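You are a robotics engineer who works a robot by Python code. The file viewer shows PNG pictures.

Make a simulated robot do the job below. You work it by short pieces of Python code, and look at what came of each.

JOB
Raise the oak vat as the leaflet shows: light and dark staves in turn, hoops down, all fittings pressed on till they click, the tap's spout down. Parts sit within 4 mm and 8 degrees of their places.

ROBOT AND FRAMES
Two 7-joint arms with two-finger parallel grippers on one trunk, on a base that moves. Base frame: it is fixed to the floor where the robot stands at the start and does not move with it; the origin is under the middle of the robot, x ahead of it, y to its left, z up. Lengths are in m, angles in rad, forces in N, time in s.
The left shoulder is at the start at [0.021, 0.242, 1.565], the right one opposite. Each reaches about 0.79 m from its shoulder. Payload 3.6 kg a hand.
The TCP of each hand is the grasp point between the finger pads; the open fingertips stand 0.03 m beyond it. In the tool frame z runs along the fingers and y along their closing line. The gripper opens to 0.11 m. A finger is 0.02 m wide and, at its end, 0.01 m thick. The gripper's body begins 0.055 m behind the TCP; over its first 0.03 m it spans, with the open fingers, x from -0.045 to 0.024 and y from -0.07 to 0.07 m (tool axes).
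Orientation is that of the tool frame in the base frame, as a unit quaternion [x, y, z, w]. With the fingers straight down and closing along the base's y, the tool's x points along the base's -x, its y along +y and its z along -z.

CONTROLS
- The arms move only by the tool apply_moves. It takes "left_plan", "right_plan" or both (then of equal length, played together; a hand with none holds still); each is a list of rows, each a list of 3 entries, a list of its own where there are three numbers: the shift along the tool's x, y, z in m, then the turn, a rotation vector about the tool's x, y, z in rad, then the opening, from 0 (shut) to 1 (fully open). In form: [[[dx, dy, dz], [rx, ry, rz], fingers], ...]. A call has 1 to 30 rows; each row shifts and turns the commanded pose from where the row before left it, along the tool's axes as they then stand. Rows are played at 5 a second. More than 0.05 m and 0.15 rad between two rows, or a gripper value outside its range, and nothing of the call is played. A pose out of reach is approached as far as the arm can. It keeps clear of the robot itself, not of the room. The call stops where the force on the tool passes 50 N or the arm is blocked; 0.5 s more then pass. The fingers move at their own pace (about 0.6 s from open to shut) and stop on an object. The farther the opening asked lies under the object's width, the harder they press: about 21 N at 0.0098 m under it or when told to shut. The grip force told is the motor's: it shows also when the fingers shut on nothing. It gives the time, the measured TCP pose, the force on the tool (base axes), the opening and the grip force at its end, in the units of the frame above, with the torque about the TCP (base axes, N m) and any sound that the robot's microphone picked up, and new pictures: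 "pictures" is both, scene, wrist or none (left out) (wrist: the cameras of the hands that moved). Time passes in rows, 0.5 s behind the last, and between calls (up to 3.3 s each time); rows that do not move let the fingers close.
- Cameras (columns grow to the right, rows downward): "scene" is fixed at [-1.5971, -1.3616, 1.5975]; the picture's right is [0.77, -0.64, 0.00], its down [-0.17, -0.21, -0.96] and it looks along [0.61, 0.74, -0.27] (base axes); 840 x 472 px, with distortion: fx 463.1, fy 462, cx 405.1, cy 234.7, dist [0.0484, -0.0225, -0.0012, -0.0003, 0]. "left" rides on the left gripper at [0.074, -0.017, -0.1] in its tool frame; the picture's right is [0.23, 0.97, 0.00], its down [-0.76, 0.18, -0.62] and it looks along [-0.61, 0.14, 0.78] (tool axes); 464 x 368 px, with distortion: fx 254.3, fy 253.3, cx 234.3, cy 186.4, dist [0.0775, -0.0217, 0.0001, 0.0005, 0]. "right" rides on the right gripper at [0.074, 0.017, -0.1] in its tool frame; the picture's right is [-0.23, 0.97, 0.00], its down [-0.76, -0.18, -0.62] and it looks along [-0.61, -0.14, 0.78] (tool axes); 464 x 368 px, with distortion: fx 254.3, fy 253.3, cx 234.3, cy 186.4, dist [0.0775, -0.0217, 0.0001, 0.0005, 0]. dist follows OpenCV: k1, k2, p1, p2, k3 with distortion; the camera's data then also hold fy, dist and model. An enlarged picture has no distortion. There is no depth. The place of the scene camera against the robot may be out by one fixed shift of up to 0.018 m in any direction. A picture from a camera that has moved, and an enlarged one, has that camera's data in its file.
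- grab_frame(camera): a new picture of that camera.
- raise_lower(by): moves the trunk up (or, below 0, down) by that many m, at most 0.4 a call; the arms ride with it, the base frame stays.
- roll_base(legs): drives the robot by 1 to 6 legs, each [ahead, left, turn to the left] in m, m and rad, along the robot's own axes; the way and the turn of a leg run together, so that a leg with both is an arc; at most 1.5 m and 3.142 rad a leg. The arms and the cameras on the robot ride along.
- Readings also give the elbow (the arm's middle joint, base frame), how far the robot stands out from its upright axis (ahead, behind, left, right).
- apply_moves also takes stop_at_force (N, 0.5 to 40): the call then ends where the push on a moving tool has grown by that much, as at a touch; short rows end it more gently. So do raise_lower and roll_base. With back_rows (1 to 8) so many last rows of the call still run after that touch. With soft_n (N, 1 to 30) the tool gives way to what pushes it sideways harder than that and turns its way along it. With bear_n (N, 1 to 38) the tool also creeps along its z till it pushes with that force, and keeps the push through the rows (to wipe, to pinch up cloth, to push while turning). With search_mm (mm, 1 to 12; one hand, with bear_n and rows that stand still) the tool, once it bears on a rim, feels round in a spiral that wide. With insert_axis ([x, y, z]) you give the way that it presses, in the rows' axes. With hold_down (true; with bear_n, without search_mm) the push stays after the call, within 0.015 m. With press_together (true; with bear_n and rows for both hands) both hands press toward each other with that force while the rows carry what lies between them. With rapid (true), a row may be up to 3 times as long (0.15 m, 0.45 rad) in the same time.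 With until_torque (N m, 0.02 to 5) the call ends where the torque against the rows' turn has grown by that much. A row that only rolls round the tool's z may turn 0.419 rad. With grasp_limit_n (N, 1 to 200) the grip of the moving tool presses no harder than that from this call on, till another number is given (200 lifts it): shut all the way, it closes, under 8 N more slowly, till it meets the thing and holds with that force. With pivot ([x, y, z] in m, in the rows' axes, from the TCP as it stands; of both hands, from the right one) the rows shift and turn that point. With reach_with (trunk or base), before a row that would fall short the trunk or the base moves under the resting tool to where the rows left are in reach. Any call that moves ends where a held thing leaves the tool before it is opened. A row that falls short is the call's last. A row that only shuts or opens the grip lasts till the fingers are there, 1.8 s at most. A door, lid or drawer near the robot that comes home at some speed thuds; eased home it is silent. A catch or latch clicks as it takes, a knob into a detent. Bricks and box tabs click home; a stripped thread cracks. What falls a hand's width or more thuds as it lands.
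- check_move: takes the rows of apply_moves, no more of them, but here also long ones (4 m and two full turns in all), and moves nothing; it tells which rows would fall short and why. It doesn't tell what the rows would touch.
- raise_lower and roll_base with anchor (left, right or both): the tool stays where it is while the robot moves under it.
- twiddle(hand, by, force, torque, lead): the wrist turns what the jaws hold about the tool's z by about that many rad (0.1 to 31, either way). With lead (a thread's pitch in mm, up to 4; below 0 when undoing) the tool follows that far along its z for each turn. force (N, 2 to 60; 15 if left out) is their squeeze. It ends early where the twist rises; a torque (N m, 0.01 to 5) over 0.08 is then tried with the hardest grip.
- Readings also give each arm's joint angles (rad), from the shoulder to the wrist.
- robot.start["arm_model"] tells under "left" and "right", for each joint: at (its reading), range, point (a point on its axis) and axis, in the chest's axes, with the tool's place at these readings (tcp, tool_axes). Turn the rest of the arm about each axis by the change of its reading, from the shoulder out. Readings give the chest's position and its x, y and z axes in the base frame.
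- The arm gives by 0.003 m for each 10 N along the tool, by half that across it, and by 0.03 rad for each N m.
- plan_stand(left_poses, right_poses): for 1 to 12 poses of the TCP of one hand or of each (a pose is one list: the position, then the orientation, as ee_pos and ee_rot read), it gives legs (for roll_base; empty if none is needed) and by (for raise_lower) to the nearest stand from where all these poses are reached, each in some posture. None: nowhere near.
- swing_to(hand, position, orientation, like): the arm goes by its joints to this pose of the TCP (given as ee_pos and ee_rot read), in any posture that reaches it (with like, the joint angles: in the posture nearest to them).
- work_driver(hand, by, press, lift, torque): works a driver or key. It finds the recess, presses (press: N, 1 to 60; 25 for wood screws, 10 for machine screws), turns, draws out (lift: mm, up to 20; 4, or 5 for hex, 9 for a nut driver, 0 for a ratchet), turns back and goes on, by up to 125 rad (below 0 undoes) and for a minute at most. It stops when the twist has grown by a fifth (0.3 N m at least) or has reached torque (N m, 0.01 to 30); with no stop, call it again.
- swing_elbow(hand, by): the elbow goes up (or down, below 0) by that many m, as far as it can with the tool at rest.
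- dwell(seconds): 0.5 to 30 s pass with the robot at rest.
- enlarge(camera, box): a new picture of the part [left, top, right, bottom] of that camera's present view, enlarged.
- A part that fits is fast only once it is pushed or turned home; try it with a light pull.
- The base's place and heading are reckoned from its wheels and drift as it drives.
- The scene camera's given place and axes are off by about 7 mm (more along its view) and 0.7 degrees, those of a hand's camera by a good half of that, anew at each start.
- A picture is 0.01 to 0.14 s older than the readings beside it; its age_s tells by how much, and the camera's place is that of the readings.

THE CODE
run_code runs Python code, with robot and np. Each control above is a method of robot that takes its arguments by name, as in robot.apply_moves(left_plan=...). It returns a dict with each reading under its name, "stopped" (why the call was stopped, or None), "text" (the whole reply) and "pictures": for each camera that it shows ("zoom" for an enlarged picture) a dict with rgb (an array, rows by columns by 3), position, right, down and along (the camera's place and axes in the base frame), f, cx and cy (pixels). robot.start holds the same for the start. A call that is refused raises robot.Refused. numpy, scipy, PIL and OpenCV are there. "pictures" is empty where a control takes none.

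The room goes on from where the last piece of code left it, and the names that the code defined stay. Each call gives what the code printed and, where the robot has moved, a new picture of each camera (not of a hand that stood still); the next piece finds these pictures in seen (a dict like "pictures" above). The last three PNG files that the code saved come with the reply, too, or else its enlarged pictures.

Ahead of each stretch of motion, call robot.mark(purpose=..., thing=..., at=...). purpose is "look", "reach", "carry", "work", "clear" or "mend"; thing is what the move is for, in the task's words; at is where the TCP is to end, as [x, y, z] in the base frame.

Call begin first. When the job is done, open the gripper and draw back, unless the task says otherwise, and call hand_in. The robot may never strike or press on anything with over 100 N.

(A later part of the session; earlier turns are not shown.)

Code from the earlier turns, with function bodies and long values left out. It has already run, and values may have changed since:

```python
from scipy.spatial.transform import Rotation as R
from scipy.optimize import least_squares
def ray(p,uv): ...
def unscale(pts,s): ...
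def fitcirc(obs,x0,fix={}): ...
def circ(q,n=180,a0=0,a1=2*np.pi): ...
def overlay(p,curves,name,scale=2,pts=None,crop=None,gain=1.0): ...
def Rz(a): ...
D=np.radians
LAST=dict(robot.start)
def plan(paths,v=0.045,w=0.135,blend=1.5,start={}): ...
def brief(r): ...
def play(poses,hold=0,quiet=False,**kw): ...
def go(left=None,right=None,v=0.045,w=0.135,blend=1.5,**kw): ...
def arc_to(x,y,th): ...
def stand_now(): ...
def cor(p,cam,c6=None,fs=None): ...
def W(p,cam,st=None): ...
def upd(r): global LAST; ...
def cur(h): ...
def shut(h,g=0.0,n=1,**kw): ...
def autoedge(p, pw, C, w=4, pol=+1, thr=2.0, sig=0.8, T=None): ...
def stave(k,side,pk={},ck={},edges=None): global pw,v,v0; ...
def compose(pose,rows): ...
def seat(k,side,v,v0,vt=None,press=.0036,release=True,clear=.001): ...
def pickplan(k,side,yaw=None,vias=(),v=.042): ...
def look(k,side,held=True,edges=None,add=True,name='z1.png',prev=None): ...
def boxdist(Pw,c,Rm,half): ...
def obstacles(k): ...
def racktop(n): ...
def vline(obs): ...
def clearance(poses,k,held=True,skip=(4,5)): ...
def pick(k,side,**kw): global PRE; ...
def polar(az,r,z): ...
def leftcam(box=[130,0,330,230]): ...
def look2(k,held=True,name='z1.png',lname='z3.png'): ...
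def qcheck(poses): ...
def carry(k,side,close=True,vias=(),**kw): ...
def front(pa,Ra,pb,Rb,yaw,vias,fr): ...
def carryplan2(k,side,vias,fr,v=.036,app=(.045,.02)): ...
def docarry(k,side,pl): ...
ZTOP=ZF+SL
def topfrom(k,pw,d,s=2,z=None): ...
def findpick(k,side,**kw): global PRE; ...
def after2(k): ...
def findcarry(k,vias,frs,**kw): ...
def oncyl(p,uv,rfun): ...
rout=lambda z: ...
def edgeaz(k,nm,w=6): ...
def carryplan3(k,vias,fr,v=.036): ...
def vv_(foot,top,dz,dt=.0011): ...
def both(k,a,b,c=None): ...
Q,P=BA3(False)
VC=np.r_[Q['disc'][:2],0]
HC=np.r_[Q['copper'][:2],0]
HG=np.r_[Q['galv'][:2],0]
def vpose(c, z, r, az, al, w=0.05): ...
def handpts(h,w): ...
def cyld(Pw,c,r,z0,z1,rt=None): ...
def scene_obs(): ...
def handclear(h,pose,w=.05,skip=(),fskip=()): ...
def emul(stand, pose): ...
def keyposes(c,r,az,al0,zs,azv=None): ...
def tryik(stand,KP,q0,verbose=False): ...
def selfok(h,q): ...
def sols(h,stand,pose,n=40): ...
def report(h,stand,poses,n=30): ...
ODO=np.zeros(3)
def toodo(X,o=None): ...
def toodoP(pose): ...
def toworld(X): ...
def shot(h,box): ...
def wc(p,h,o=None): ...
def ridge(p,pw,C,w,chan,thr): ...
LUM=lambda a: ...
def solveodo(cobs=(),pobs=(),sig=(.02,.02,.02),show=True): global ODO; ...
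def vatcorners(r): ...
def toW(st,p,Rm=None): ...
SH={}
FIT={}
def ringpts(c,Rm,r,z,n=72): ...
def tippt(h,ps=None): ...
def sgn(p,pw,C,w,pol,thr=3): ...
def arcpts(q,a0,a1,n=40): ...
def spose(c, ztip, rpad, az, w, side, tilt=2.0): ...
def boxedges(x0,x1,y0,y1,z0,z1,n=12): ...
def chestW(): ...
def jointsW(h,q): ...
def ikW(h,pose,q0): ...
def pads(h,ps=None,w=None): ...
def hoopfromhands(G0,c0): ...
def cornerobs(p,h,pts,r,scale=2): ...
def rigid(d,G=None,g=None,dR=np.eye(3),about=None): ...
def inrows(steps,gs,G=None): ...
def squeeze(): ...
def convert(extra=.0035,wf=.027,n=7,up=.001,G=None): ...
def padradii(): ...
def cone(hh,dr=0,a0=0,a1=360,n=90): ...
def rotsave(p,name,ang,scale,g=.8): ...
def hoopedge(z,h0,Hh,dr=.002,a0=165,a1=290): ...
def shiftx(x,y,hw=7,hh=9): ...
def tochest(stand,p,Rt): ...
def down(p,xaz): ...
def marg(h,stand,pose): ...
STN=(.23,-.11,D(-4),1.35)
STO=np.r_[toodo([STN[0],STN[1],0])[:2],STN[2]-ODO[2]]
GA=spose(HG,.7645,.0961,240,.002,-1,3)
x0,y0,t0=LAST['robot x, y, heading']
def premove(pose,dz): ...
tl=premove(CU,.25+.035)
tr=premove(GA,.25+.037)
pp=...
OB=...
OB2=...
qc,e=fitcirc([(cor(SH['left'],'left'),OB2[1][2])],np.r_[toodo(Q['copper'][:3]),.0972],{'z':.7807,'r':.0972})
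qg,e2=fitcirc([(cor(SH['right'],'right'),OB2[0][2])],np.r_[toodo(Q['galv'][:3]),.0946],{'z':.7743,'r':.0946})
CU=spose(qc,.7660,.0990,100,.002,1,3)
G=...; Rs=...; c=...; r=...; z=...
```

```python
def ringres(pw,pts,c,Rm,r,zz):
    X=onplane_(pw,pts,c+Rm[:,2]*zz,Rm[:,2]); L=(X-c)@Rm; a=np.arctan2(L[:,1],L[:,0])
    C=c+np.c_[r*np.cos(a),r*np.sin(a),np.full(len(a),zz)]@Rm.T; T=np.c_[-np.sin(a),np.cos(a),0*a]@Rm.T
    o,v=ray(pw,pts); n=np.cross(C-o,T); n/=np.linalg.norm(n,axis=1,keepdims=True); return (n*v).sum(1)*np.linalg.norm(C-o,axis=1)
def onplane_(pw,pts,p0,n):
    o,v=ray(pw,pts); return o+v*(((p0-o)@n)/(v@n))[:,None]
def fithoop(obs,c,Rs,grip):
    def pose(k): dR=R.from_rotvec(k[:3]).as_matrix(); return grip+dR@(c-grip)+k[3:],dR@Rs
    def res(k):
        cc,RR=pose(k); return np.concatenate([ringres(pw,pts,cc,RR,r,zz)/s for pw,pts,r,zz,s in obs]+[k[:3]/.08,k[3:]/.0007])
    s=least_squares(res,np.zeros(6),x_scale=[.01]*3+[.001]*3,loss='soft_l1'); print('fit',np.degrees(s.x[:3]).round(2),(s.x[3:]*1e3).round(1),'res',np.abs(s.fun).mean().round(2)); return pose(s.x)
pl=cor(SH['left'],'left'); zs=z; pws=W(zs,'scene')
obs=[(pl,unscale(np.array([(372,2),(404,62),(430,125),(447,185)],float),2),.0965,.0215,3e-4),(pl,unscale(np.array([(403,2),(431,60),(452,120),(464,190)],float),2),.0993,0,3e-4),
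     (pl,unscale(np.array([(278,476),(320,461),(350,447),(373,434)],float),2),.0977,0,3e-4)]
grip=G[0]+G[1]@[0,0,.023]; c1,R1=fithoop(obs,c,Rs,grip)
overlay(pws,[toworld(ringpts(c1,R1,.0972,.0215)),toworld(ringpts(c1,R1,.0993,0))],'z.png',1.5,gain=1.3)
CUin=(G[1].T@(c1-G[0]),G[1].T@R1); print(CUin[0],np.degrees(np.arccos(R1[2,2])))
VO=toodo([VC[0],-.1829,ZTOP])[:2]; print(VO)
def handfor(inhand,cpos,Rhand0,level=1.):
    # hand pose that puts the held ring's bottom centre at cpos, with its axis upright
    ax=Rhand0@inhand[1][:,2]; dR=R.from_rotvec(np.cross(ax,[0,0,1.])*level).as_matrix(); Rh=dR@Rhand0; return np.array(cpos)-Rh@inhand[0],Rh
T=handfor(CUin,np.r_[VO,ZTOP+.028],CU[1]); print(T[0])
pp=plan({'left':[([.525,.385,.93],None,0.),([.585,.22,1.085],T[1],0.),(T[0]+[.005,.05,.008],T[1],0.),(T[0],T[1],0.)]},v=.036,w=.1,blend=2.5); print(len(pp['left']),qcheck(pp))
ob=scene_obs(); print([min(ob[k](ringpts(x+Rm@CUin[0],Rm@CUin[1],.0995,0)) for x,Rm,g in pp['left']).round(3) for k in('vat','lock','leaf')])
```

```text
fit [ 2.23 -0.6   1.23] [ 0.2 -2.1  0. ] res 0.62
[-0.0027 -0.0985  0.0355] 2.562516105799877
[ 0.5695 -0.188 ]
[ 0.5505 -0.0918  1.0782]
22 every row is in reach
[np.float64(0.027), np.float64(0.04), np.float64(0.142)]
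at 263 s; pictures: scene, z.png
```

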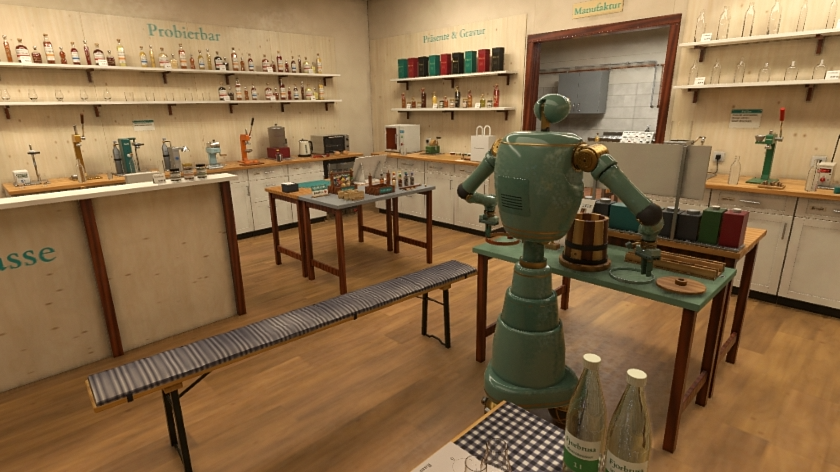

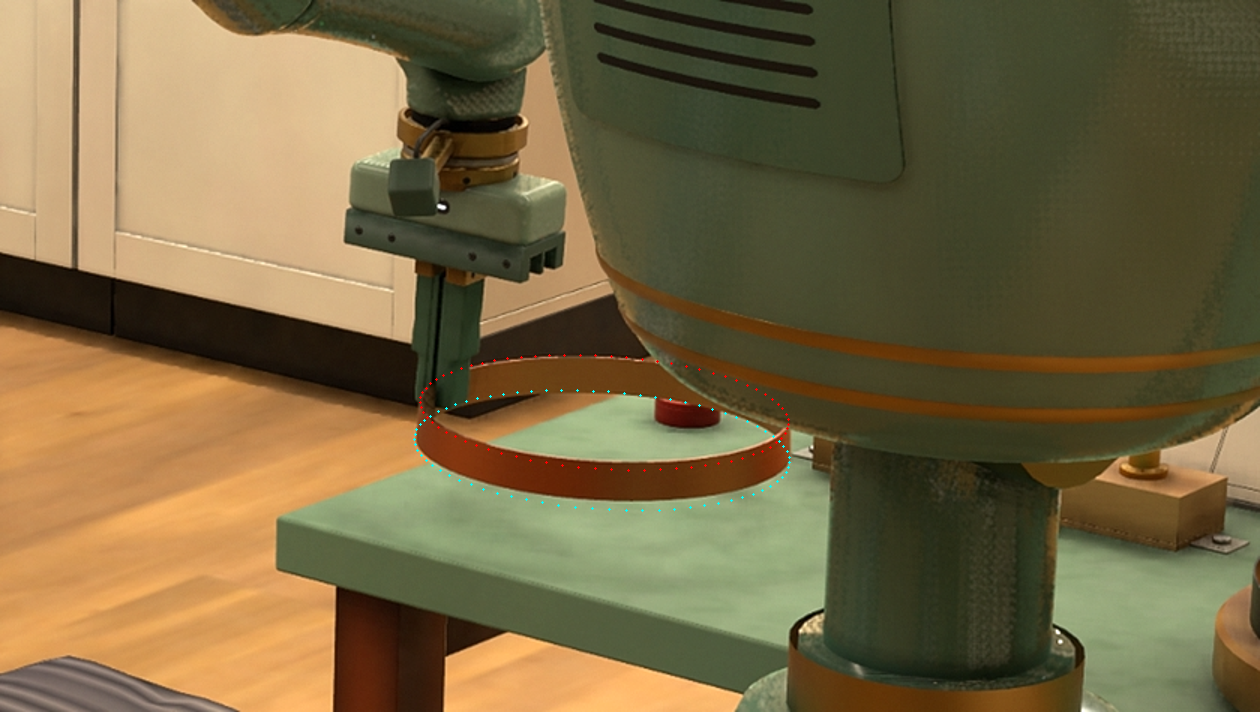

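```python
def fit2(obsH,obsS,c,Rs,G,h,p):
    Rw=Rz(ODO[2]); obs=[(wc(p,h),unscale(np.array(pts,float),2),r,zz,4e-4) for pts,r,zz in obsH]+obsS
    cw,RW=fithoop(obs,toworld(c),Rw@Rs,toworld(G[0]+G[1]@[0,0,.023])); return toodo(cw),Rw.T@RW
def sceneedges(z,pw,cw,RW,specs,w=8):
    out=[]
    for r_,zz,a0,a1 in specs:
        a=D(np.linspace(a0,a1,30)); C=cw+np.c_[r_*np.cos(a),r_*np.sin(a),np.full(30,zz)]@RW.T; pts,o=autoedge(z,pw,C,w,0,1.5)
        if len(pts): out.append((pw,pts,r_,zz,6e-4))
    return out
cm=(c+c1)/2; Rmid=R.from_matrix([Rs,R1]).mean().as_matrix()
oS=sceneedges(zs,pws,toworld(cm),Rmid,[(.0993,0,165,300),(.0978,0,50,100),(.0972,.0215,50,100)],4)
oH=[([(372,2),(404,62),(430,125),(447,185)],.0965,.0215),([(403,2),(431,60),(452,120),(464,190)],.0993,0),([(278,476),(320,461),(350,447),(373,434)],.0977,0)]
c1,R1=fit2(oH,oS,cm,Rmid,G,'left',SH['left']); CUin=(G[1].T@(c1-G[0]),G[1].T@R1); print(CUin[0],np.degrees(np.arccos(R1[2,2])),R1[:,2])
T=handfor(CUin,np.r_[VO,ZTOP+.028],CU[1]); print(T[0])
pp=plan({'left':[([.525,.385,.93],None,0.),([.585,.22,1.085],T[1],0.),(T[0]+[.005,.05,.008],T[1],0.),(T[0],T[1],0.)]},v=.036,w=.1,blend=2.5)
r=play(pp,pictures='wrist')
def showvat(h,inh,Hh,rt,rb):
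    global G
    G=cur(h); c=G[0]+G[1]@inh[0]; Rs=G[1]@inh[1]; p=shot(h,[0,0,464,368]); SH[h]=p; Rw=Rz(ODO[2])
    cv=[ringpts(toworld(c),Rw@Rs,rt,Hh),ringpts(toworld(c),Rw@Rs,rb,0)]
    overlay(wc(p,h),cv+[vatcorners(.0924),vatcorners(.0787)],h+'.png',2,gain=1.5)
    z=robot.enlarge(camera='scene',box=[555,185,620,270])['pictures']['zoom']; overlay(W(z,'scene'),cv,'z.png',1.8,gain=1.4); print('ring',c,'tilt',np.degrees(Rs[:2,2]).round(2)); return z
zs=showvat('left',CUin,.0215,.0972,.0993)
```

```text
fit [-0.53  0.46  0.96] [ 0.1 -0.3 -0.4] res 0.56
[-0.0031 -0.098   0.0335] 0.8453368973884722 [ 0.0022 -0.0146  0.9999]
[ 0.5496 -0.0933  1.0786]
t=267.7 stopped=None
 left p=[ 0.5512 -0.0923  1.0782] F=[0.8, 0.5, -0.8] M=[0.16, 0.05, 0.01] w=0.0010 gf=20.4 q=[ 1.15  0.36 -1.39  2.05  2.03 -2.28  2.69]
 right p=[ 0.5176 -0.5137  0.8343] F=[-0.2, 0.1, -0.4] M=[0.02, -0.01, 0.0] w=0.0224 gf=0.1 q=[ 0.16  0.9  -0.69  1.64  1.2  -1.48  1.4 ] 
 left joints allow a turn about the tool's z of: [5.934, -0.349]
 err left [ 1.6  0.2 -0.6] mm [0.08 0.17 0.07] deg; rows 21
ring [ 0.5711 -0.1878  1.0406] tilt [ 0.17 -0.08]
at 268 s; pictures: scene, left, left.png, z.png
```

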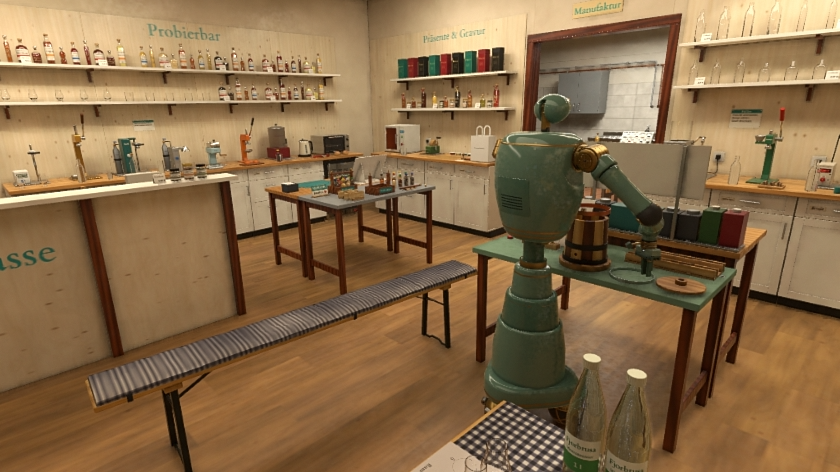

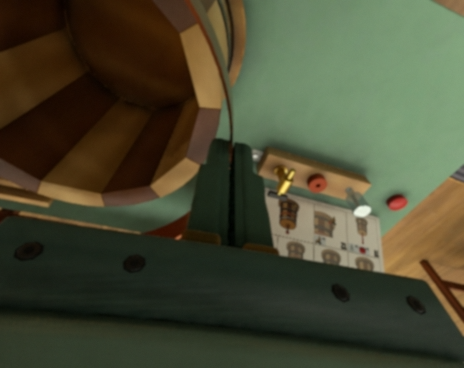

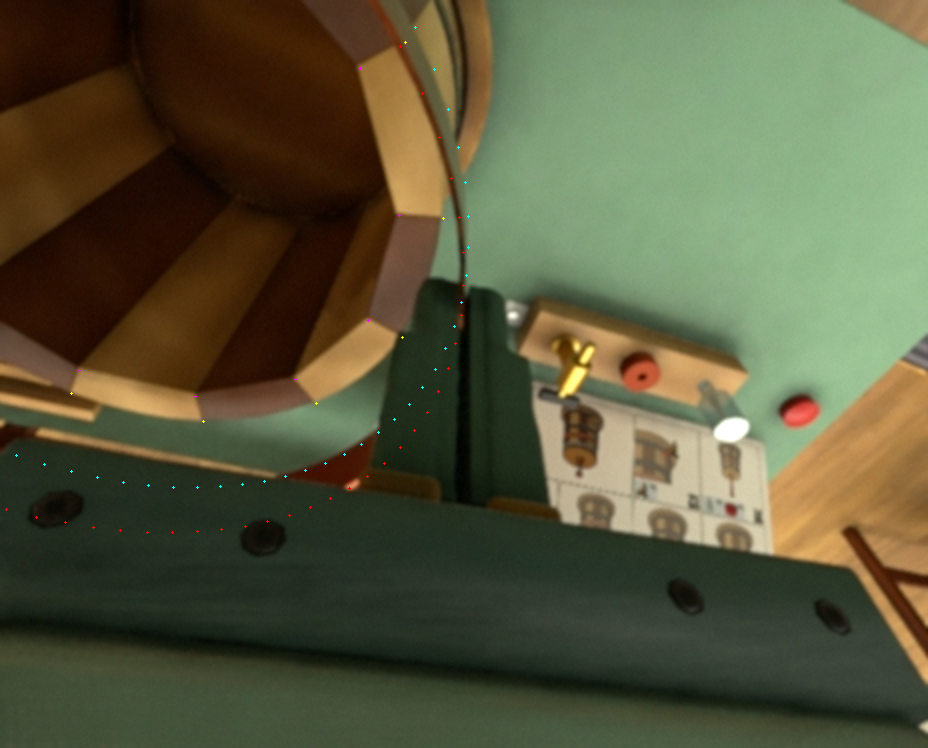

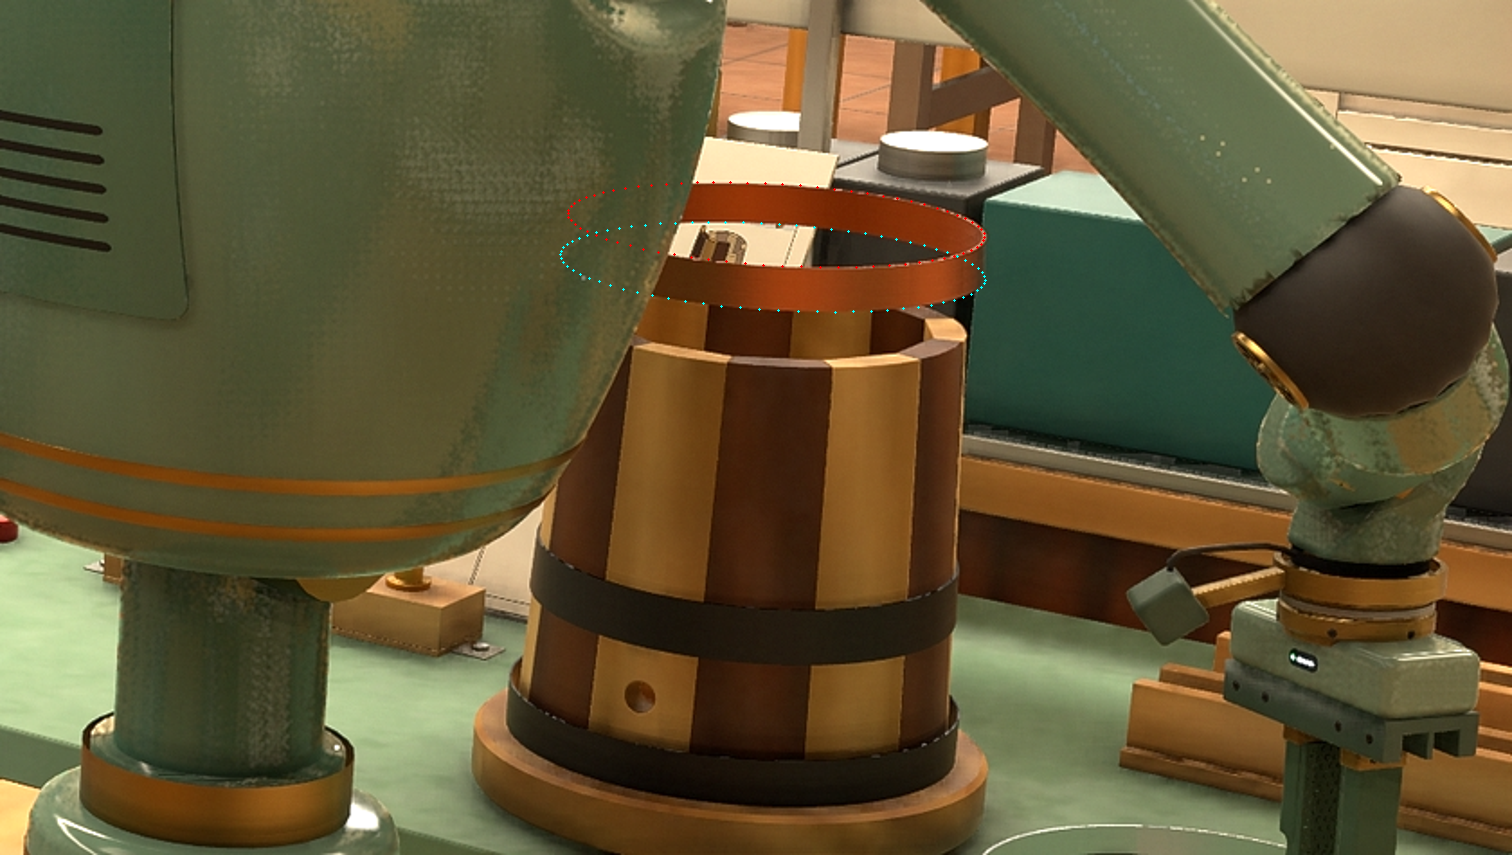

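```python
T=handfor(CUin,np.r_[VO,ZTOP],T[1]); T=(np.r_[T[0][:2],ZTOP+.0315],T[1])
r=go(left=[(T[0]+[0,0,.018],T[1],0.),(T[0],T[1],0.)],v=.008,w=.05,blend=1,stop_at_force=4,pictures='wrist')
zs=showvat('left',CUin,.0215,.0972,.0993)
```

```text
t=269.5 stopped=None
 left p=[ 0.5498 -0.0915  1.0446] F=[0.4, -1.1, -1.4] M=[0.16, 0.01, -0.02] w=0.0010 gf=21.0 q=[ 1.05  0.36 -1.38  2.02  1.91 -2.27  2.63]
 right p=[ 0.5176 -0.5138  0.8344] F=[0.0, 0.6, -0.5] M=[-0.01, 0.03, -0.02] w=0.0224 gf=0.0 q=[ 0.16  0.9  -0.69  1.65  1.2  -1.48  1.4 ] 
 left joints allow a turn about the tool's z of: [5.934, -0.349]
 err left [ 0.2  1.1 -0.3] mm [-0.03 -0.09 -0.01] deg; rows 6
ring [ 0.5697 -0.187   1.0074] tilt [-0.09  0.03]
at 270 s; pictures: scene, left, left.png, z.png
```

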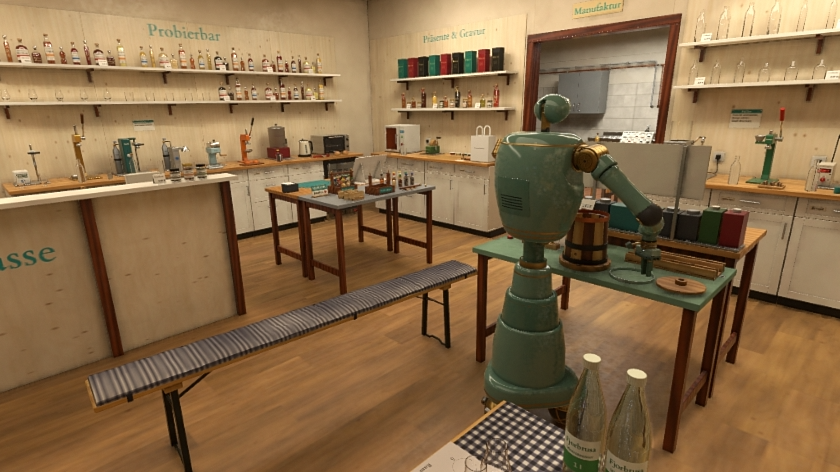

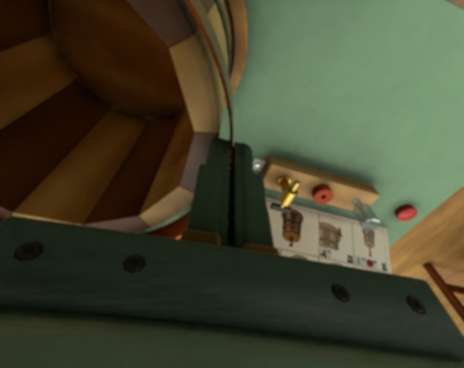

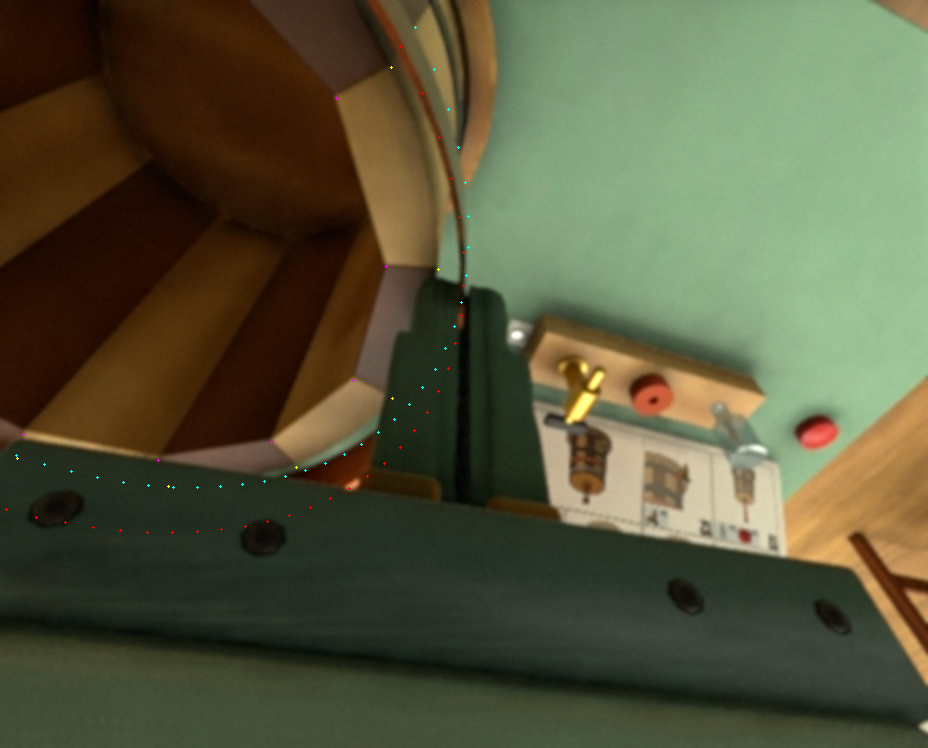

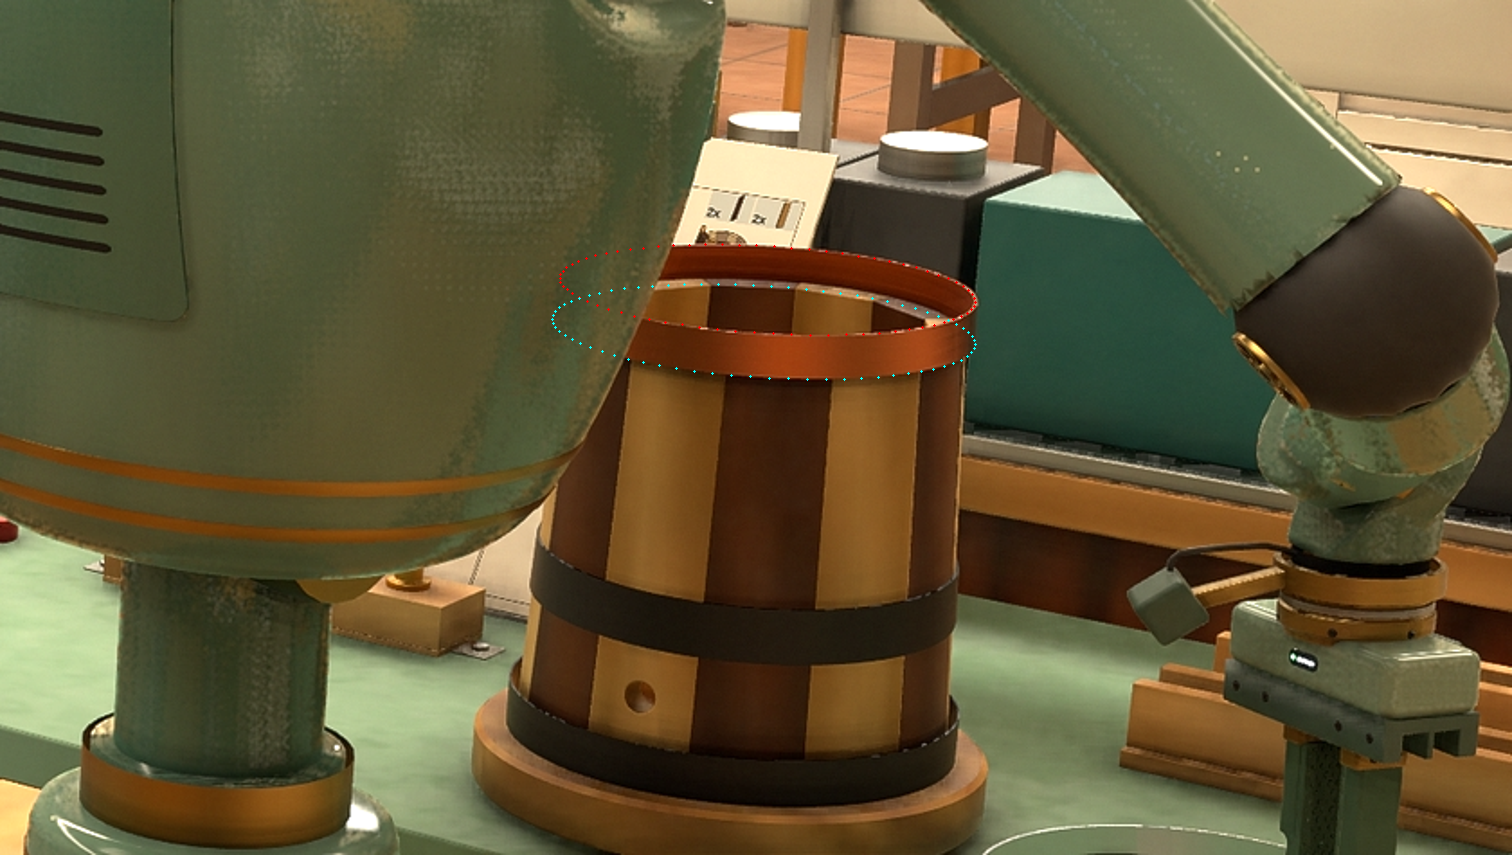

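```python
robot.mark(purpose='clear',thing='copper hoop',at=list(map(float,T[0])))
r=shut('left',.12,1); brief(r)
z=robot.enlarge(camera='scene',box=[560,205,615,275])['pictures']['zoom']; pw=W(z,'scene')
overlay(pw,[cone(.221,0,190,320,30),cone(.150,.002,190,320,30),cone(.1285,.002,190,320,30),cone(.1,.002,190,320,30),cone(.072,.002,190,320,30)],'z.png',1.8,gain=1.5)
print(hoopedge(z,.072,.028,a0=185))
```

```text
t=270.2 stopped=None
 left p=[ 0.5493 -0.0915  1.0449] F=[0.8, 0.2, 0.1] M=[-0.02, -0.04, 0.0] w=0.0130 gf=0.0 q=[ 1.05  0.36 -1.38  2.02  1.91 -2.26  2.63]
 right p=[ 0.5175 -0.5138  0.8344] F=[0.9, -0.8, -0.2] M=[0.02, 0.0, -0.01] w=0.0224 gf=0.1 q=[ 0.16  0.9  -0.69  1.65  1.2  -1.48  1.4 ] 
 left joints allow a turn about the tool's z of: [5.934, -0.349]
[(0.0718, array([0.7, 0.9]), 56), (0.1, array([0.3, 0.9]), 59)]
at 270 s; pictures: scene, left, z.png
```

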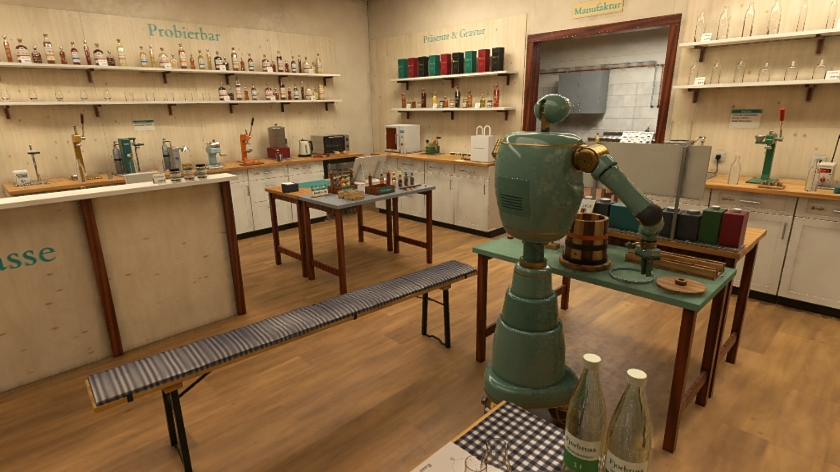

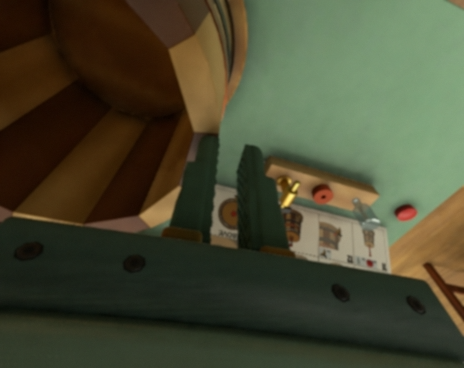

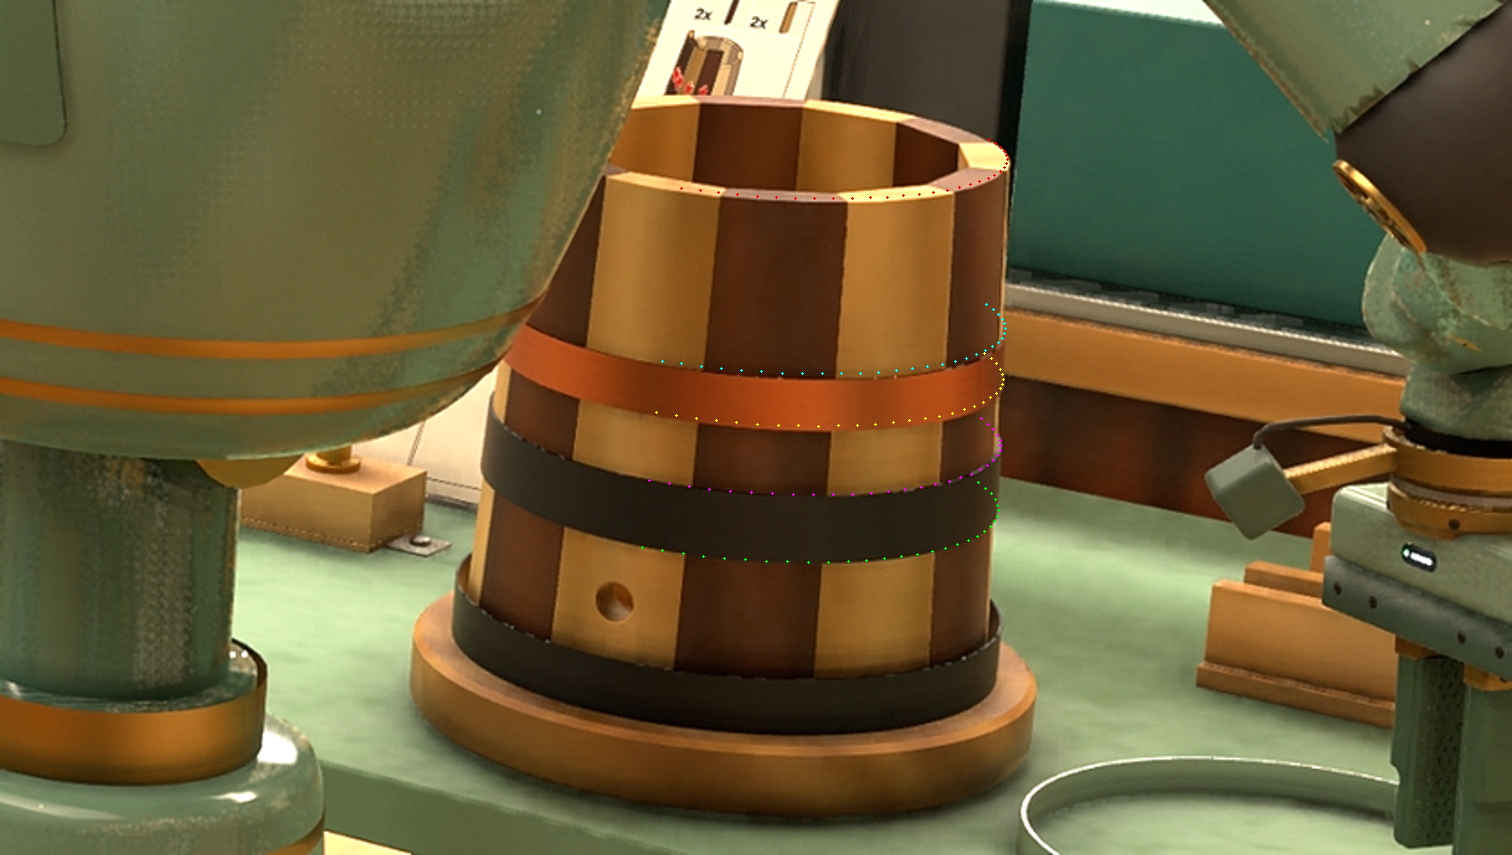

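```python
print(hoopedge(z,.127,.0215,a0=185))
BU=toodo(P['bung']); LH=down([BU[0],BU[1],.875],184)
GA=spose(qg,.7643,.0962,240,.002,-1,3)
G=cur('left')
pl_=plan({'left':[(G[0]+[0,.008,.025],None,.2),(G[0]+[.05,.10,.02],None,.3),(LH[0]+[-.01,-.02,.08],LH[1],.5),(LH[0],LH[1],.5)]},v=.04,w=.12,blend=2)['left']
pr_=plan({'right':[(GA[0],GA[1],.14)]},v=.012,w=.1,blend=1)['right']; pr_=[pr_[0]]*(len(pl_)-len(pr_))+pr_
pp={'left':pl_,'right':pr_}; print(len(pl_),qcheck(pp),[handclear('left',(toworld(x),Rm),g*.11)[0] for x,Rm,g in pl_])
```

```text
[(0.1265, array([-0.7, -0.1]), 57), (0.148, array([1.5, 2.1]), 58)]
13 every row is in reach [('vat', 0), ('vat', 8), ('vat', 20), ('vat', 40), ('vat', 68), ('vat', 93), ('vat', 102), ('vat', 118), ('tap', 102), ('tap', 73), ('tap', 39), ('tap', 15), ('tap', 13)]
at 270 s; pictures: scene
```

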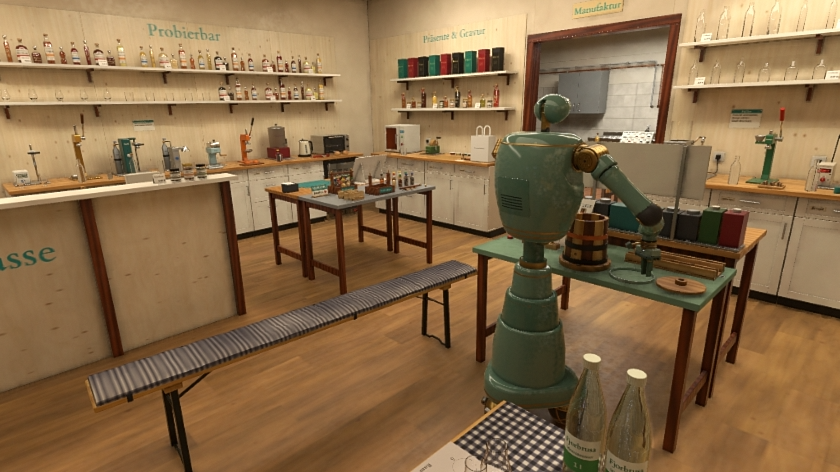

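```python
LH=down([BU[0],BU[1],.885],184)
pl_=plan({'left':[(G[0]+[0,.008,.025],None,.2),(G[0]+[.05,.10,.02],None,.3),(LH[0]+[-.01,-.02,.08],LH[1],.5),(LH[0],LH[1],.5)]},v=.04,w=.12,blend=2)['left']
pr_=plan({'right':[(GA[0],GA[1],.14)]},v=.009,w=.1,blend=1)['right']; pr_=[pr_[0]]*(len(pl_)-len(pr_))+pr_
robot.mark(purpose='reach',thing='galvanised hoop',at=list(map(float,GA[0])))
r=play({'left':pl_,'right':pr_})
if not r['stopped'] and np.linalg.norm(r['right_ft_force'])<3:
    r=shut('right',0.,2); brief(r); GP=cur('right'); print((GP[0]-GA[0])*1e3,np.degrees(R.from_matrix(GP[1]@GA[1].T).as_rotvec()))
    robot.mark(purpose='carry',thing='galvanised hoop',at=[0.522,-0.270,1.045])
    r=play(plan({'right':[(GA[0]+[0,0,.035],GA[1],0.)]},v=.015,blend=1,start={'right':GA}),pictures='wrist')
    G=cur('right'); Rs=G[1]@GP[1].T; c=G[0]+Rs@(np.array([qg[0],qg[1],.759])-GP[0])
    p=shot('right',[0,0,464,368]); SH['right']=p
    overlay(cor(p,'right'),[ringpts(c,Rs,.0946,.0153),ringpts(c,Rs,.0961,0)],'right.png',2,gain=1.5)
    zs=robot.enlarge(camera='scene',box=[600,235,665,295])['pictures']['zoom']; pws=W(zs,'scene')
    overlay(pws,[toworld(ringpts(c,Rs,.0946,.0153)),toworld(ringpts(c,Rs,.0961,0))],'z.png',1.5,gain=1.3)
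```

```text
t=273.1 stopped=None
 left p=[0.6823 0.1521 0.8838] F=[0.5, -0.1, 0.0] M=[0.04, 0.01, 0.03] w=0.0550 gf=0.1 q=[ 0.59  0.7  -0.9   1.44  1.37 -1.65  1.18]
 right p=[ 0.5194 -0.5124  0.7937] F=[-0.2, 0.1, 0.6] M=[0.03, -0.01, 0.02] w=0.0154 gf=0.1 q=[ 0.18  0.8  -0.71  1.47  1.12 -1.38  1.3 ] 
 left joints allow a turn about the tool's z of: [4.189, -2.443] | right joints allow a turn about the tool's z of: [2.443, -4.363]
 err left [-0.3 -0.1 -1.5] mm [-0.25 -0.18  0.01] deg; rows 12
 err right [-0.1  0.1  0. ] mm [-0.12 -0.12 -0.24] deg; rows 12
t=273.9 stopped=None
 left p=[0.6823 0.1521 0.8839] F=[-0.5, 0.0, 0.0] M=[-0.03, -0.04, 0.0] w=0.0550 gf=0.0 q=[ 0.59  0.7  -0.9   1.44  1.37 -1.65  1.18]
 right p=[ 0.5189 -0.5137  0.7946] F=[-0.3, -0.9, 0.5] M=[0.03, 0.01, -0.07] w=0.0020 gf=20.9 q=[ 0.18  0.8  -0.71  1.47  1.12 -1.38  1.3 ] 
 right joints allow a turn about the tool's z of: [2.443, -4.363]
[-1.0282 -0.5605  0.0454] [-0.1749 -0.0452 -0.2071]
t=275.0 stopped=None
 left p=[0.6824 0.152  0.8839] F=[0.7, -0.2, 0.2] M=[0.03, 0.0, -0.03] w=0.0550 gf=0.0 q=[ 0.59  0.7  -0.9   1.44  1.37 -1.65  1.18]
 right p=[ 0.5198 -0.5142  0.8294] F=[0.5, 0.1, -1.0] M=[-0.1, 0.05, -0.01] w=0.0019 gf=21.0 q=[ 0.18  0.87 -0.7   1.61  1.19 -1.48  1.38] 
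 right joints allow a turn about the tool's z of: [2.443, -4.538]
 err right [-0.2  0.2  0.2] mm [-0.36  0.02 -0.24] deg; rows 4
at 275 s; pictures: scene, right, left, right.png, z.png
```

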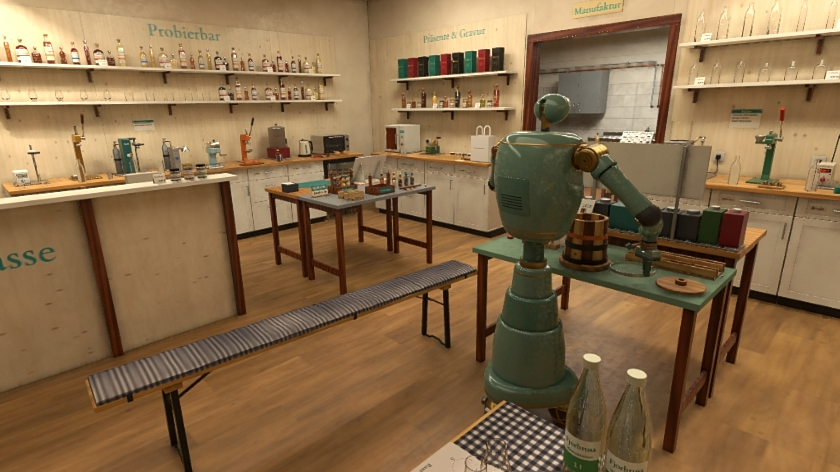

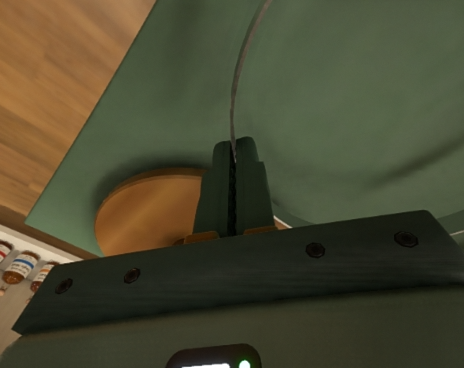

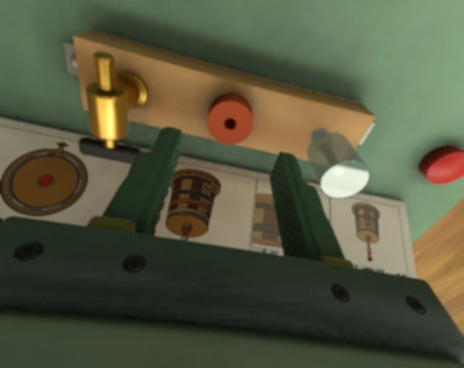

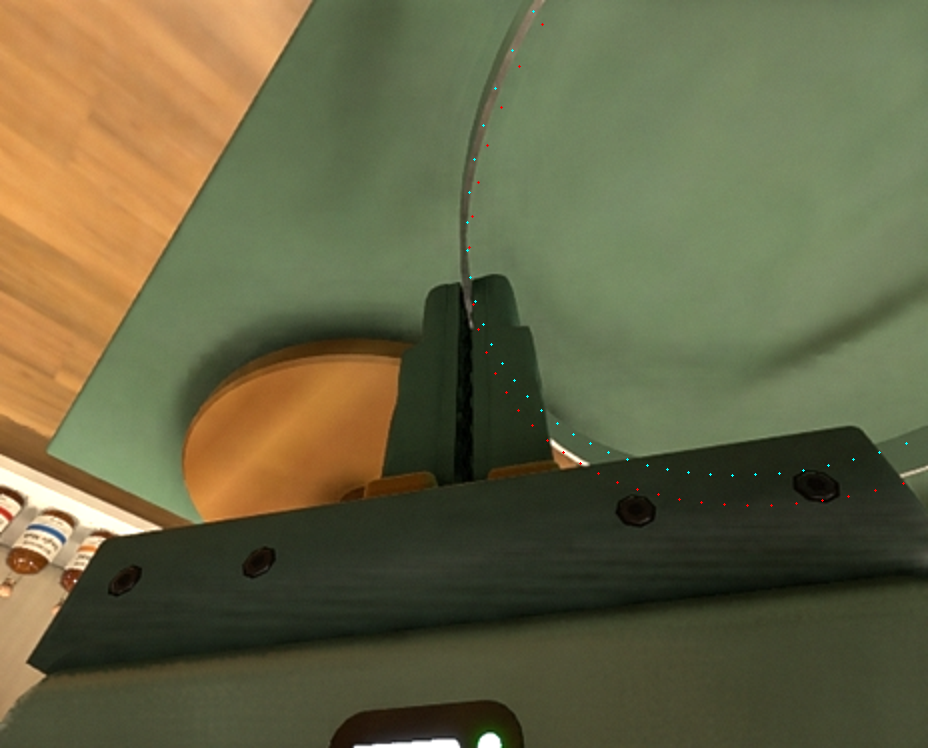

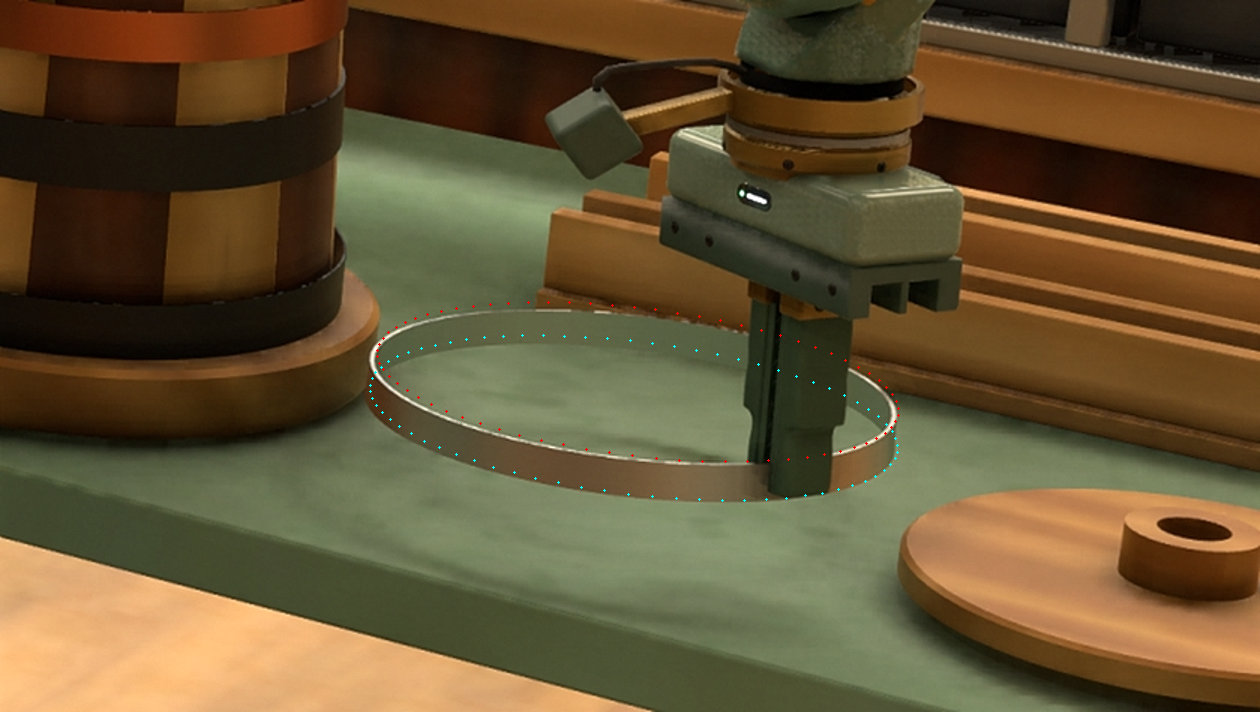

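```python
def sceneridge(z,pw,cw,RW,r_,zz,a0=0,a1=360,w=7,thr=25):
    a=D(np.linspace(a0,a1,90)); C=cw+np.c_[r_*np.cos(a),r_*np.sin(a),np.full(90,zz)]@RW.T
    pts=ridge(z,pw,C,w,lambda a:a[...,2],thr); return [(pw,pts,r_,zz,5e-4)]
oS=sceneridge(zs,pws,toworld(c),Rs,.0946,.0153); print(len(oS[0][1]))
oH=[([(545,2),(516,56),(493,110),(477,160),(469,205)],.0938,.0153),([(523,2),(497,56),(478,110),(466,160),(461,205)],.0962,0),([(555,443),(570,456),(582,463)],.0946,.0153),([(905,475),(925,468)],.0946,.0153)]
c1,R1=fit2(oH,oS,c,Rs,G,'right',SH['right']); GAin=(G[1].T@(c1-G[0]),G[1].T@R1); print(GAin[0],np.degrees(np.arccos(R1[2,2])),R1[:,2])
overlay(pws,[toworld(ringpts(c1,R1,.0946,.0153)),toworld(ringpts(c1,R1,.0961,0))],'z.png',1.5,gain=1.3)
overlay(cor(SH['right'],'right'),[ringpts(c1,R1,.0946,.0153),ringpts(c1,R1,.0961,0)],'right.png',2,gain=1.5)
T=handfor(GAin,np.r_[VO,ZTOP+.024],Rz(D(25))@GA[1]); print(T[0])
pp=plan({'right':[([.53,-.535,.95],Rz(D(8))@GA[1],0.),([.55,-.52,1.085],Rz(D(16))@GA[1],0.),(T[0]+[0,-.05,.01],T[1],0.),(T[0],T[1],0.)]},v=.034,w=.1,blend=2.5); print(len(pp['right']),qcheck(pp))
print([ob['vat'](toworld(ringpts(x+Rm@GAin[0],Rm@GAin[1],.0965,0))).round(3) for x,Rm,g in pp['right']])
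```

```text
52
fit [-0.67  0.34  1.7 ] [-0.4 -0.8 -0.2] res 0.28
[0.0025 0.0954 0.0315] 0.9492301948131667 [0.0069 0.015  0.9999]
[ 0.5638 -0.2819  1.0728]
19 every row is in reach
[np.float64(0.043), np.float64(0.044), np.float64(0.047), np.float64(0.052), np.float64(0.058), np.float64(0.062), np.float64(0.062), np.float64(0.059), np.float64(0.057), np.float64(0.05), np.float64(0.041), np.float64(0.033), np.float64(0.033), np.float64(0.033), np.float64(0.033), np.float64(0.032), np.float64(0.028), np.float64(0.025), np.float64(0.024)]
at 275 s; pictures: scene, z.png, right.png
```

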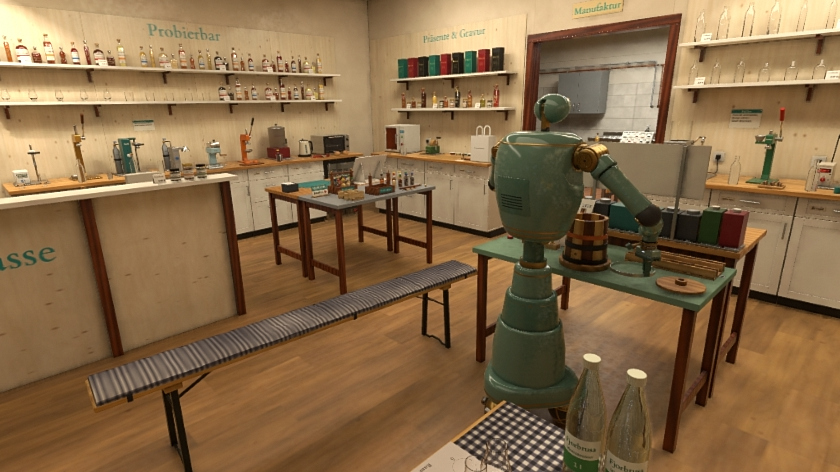

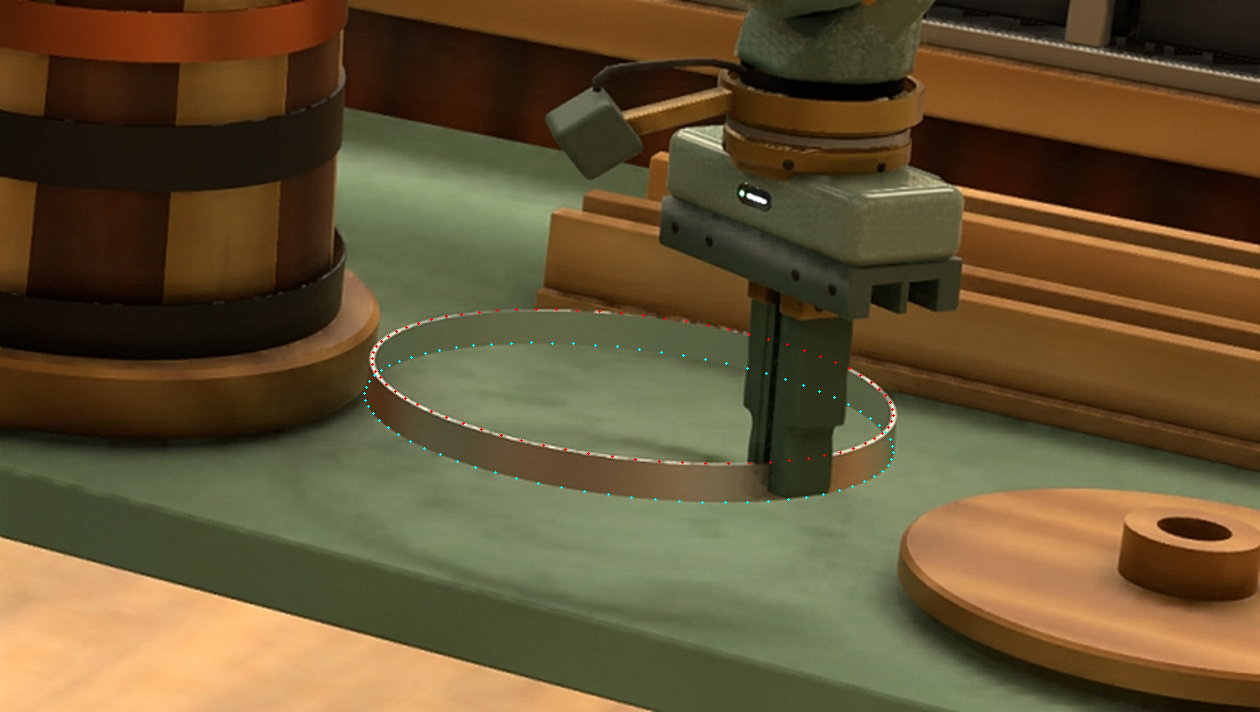

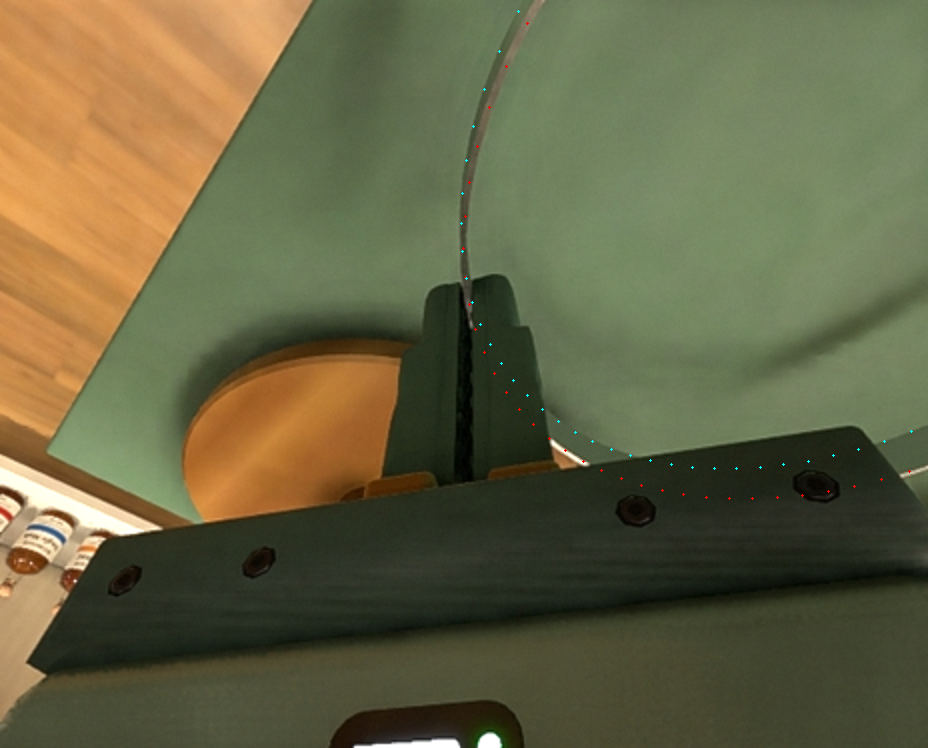

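```python
FIT['L5']=wc(shot('left',[60,30,270,180]),'left'); FIT['L6']=wc(shot('left',[270,90,464,230]),'left')
robot.mark(purpose='carry',thing='galvanised hoop',at=[0.564,-0.282,1.045])
r=play(pp,pictures='wrist')
zs=showvat('right',GAin,.0153,.0946,.0961)
```

```text
t=279.1 stopped=None
 left p=[0.6824 0.1521 0.8839] F=[0.3, 0.2, -0.1] M=[0.0, -0.01, -0.02] w=0.0550 gf=0.2 q=[ 0.59  0.71 -0.9   1.45  1.37 -1.65  1.19]
 right p=[ 0.5637 -0.2827  1.074 ] F=[0.3, -1.0, -1.8] M=[-0.12, 0.0, -0.01] w=0.0020 gf=20.5 q=[ 0.97  0.63 -1.15  2.14  2.03 -2.39  2.25] 
 right joints allow a turn about the tool's z of: [0.873, -5.411]
 err right [-0.5 -1.2  1.2] mm [ 0.55 -0.07  0.08] deg; rows 18
ring [ 0.5689 -0.1889  1.0395] tilt [-0.07 -0.55]
at 279 s; pictures: scene, right, right.png, z.png
```

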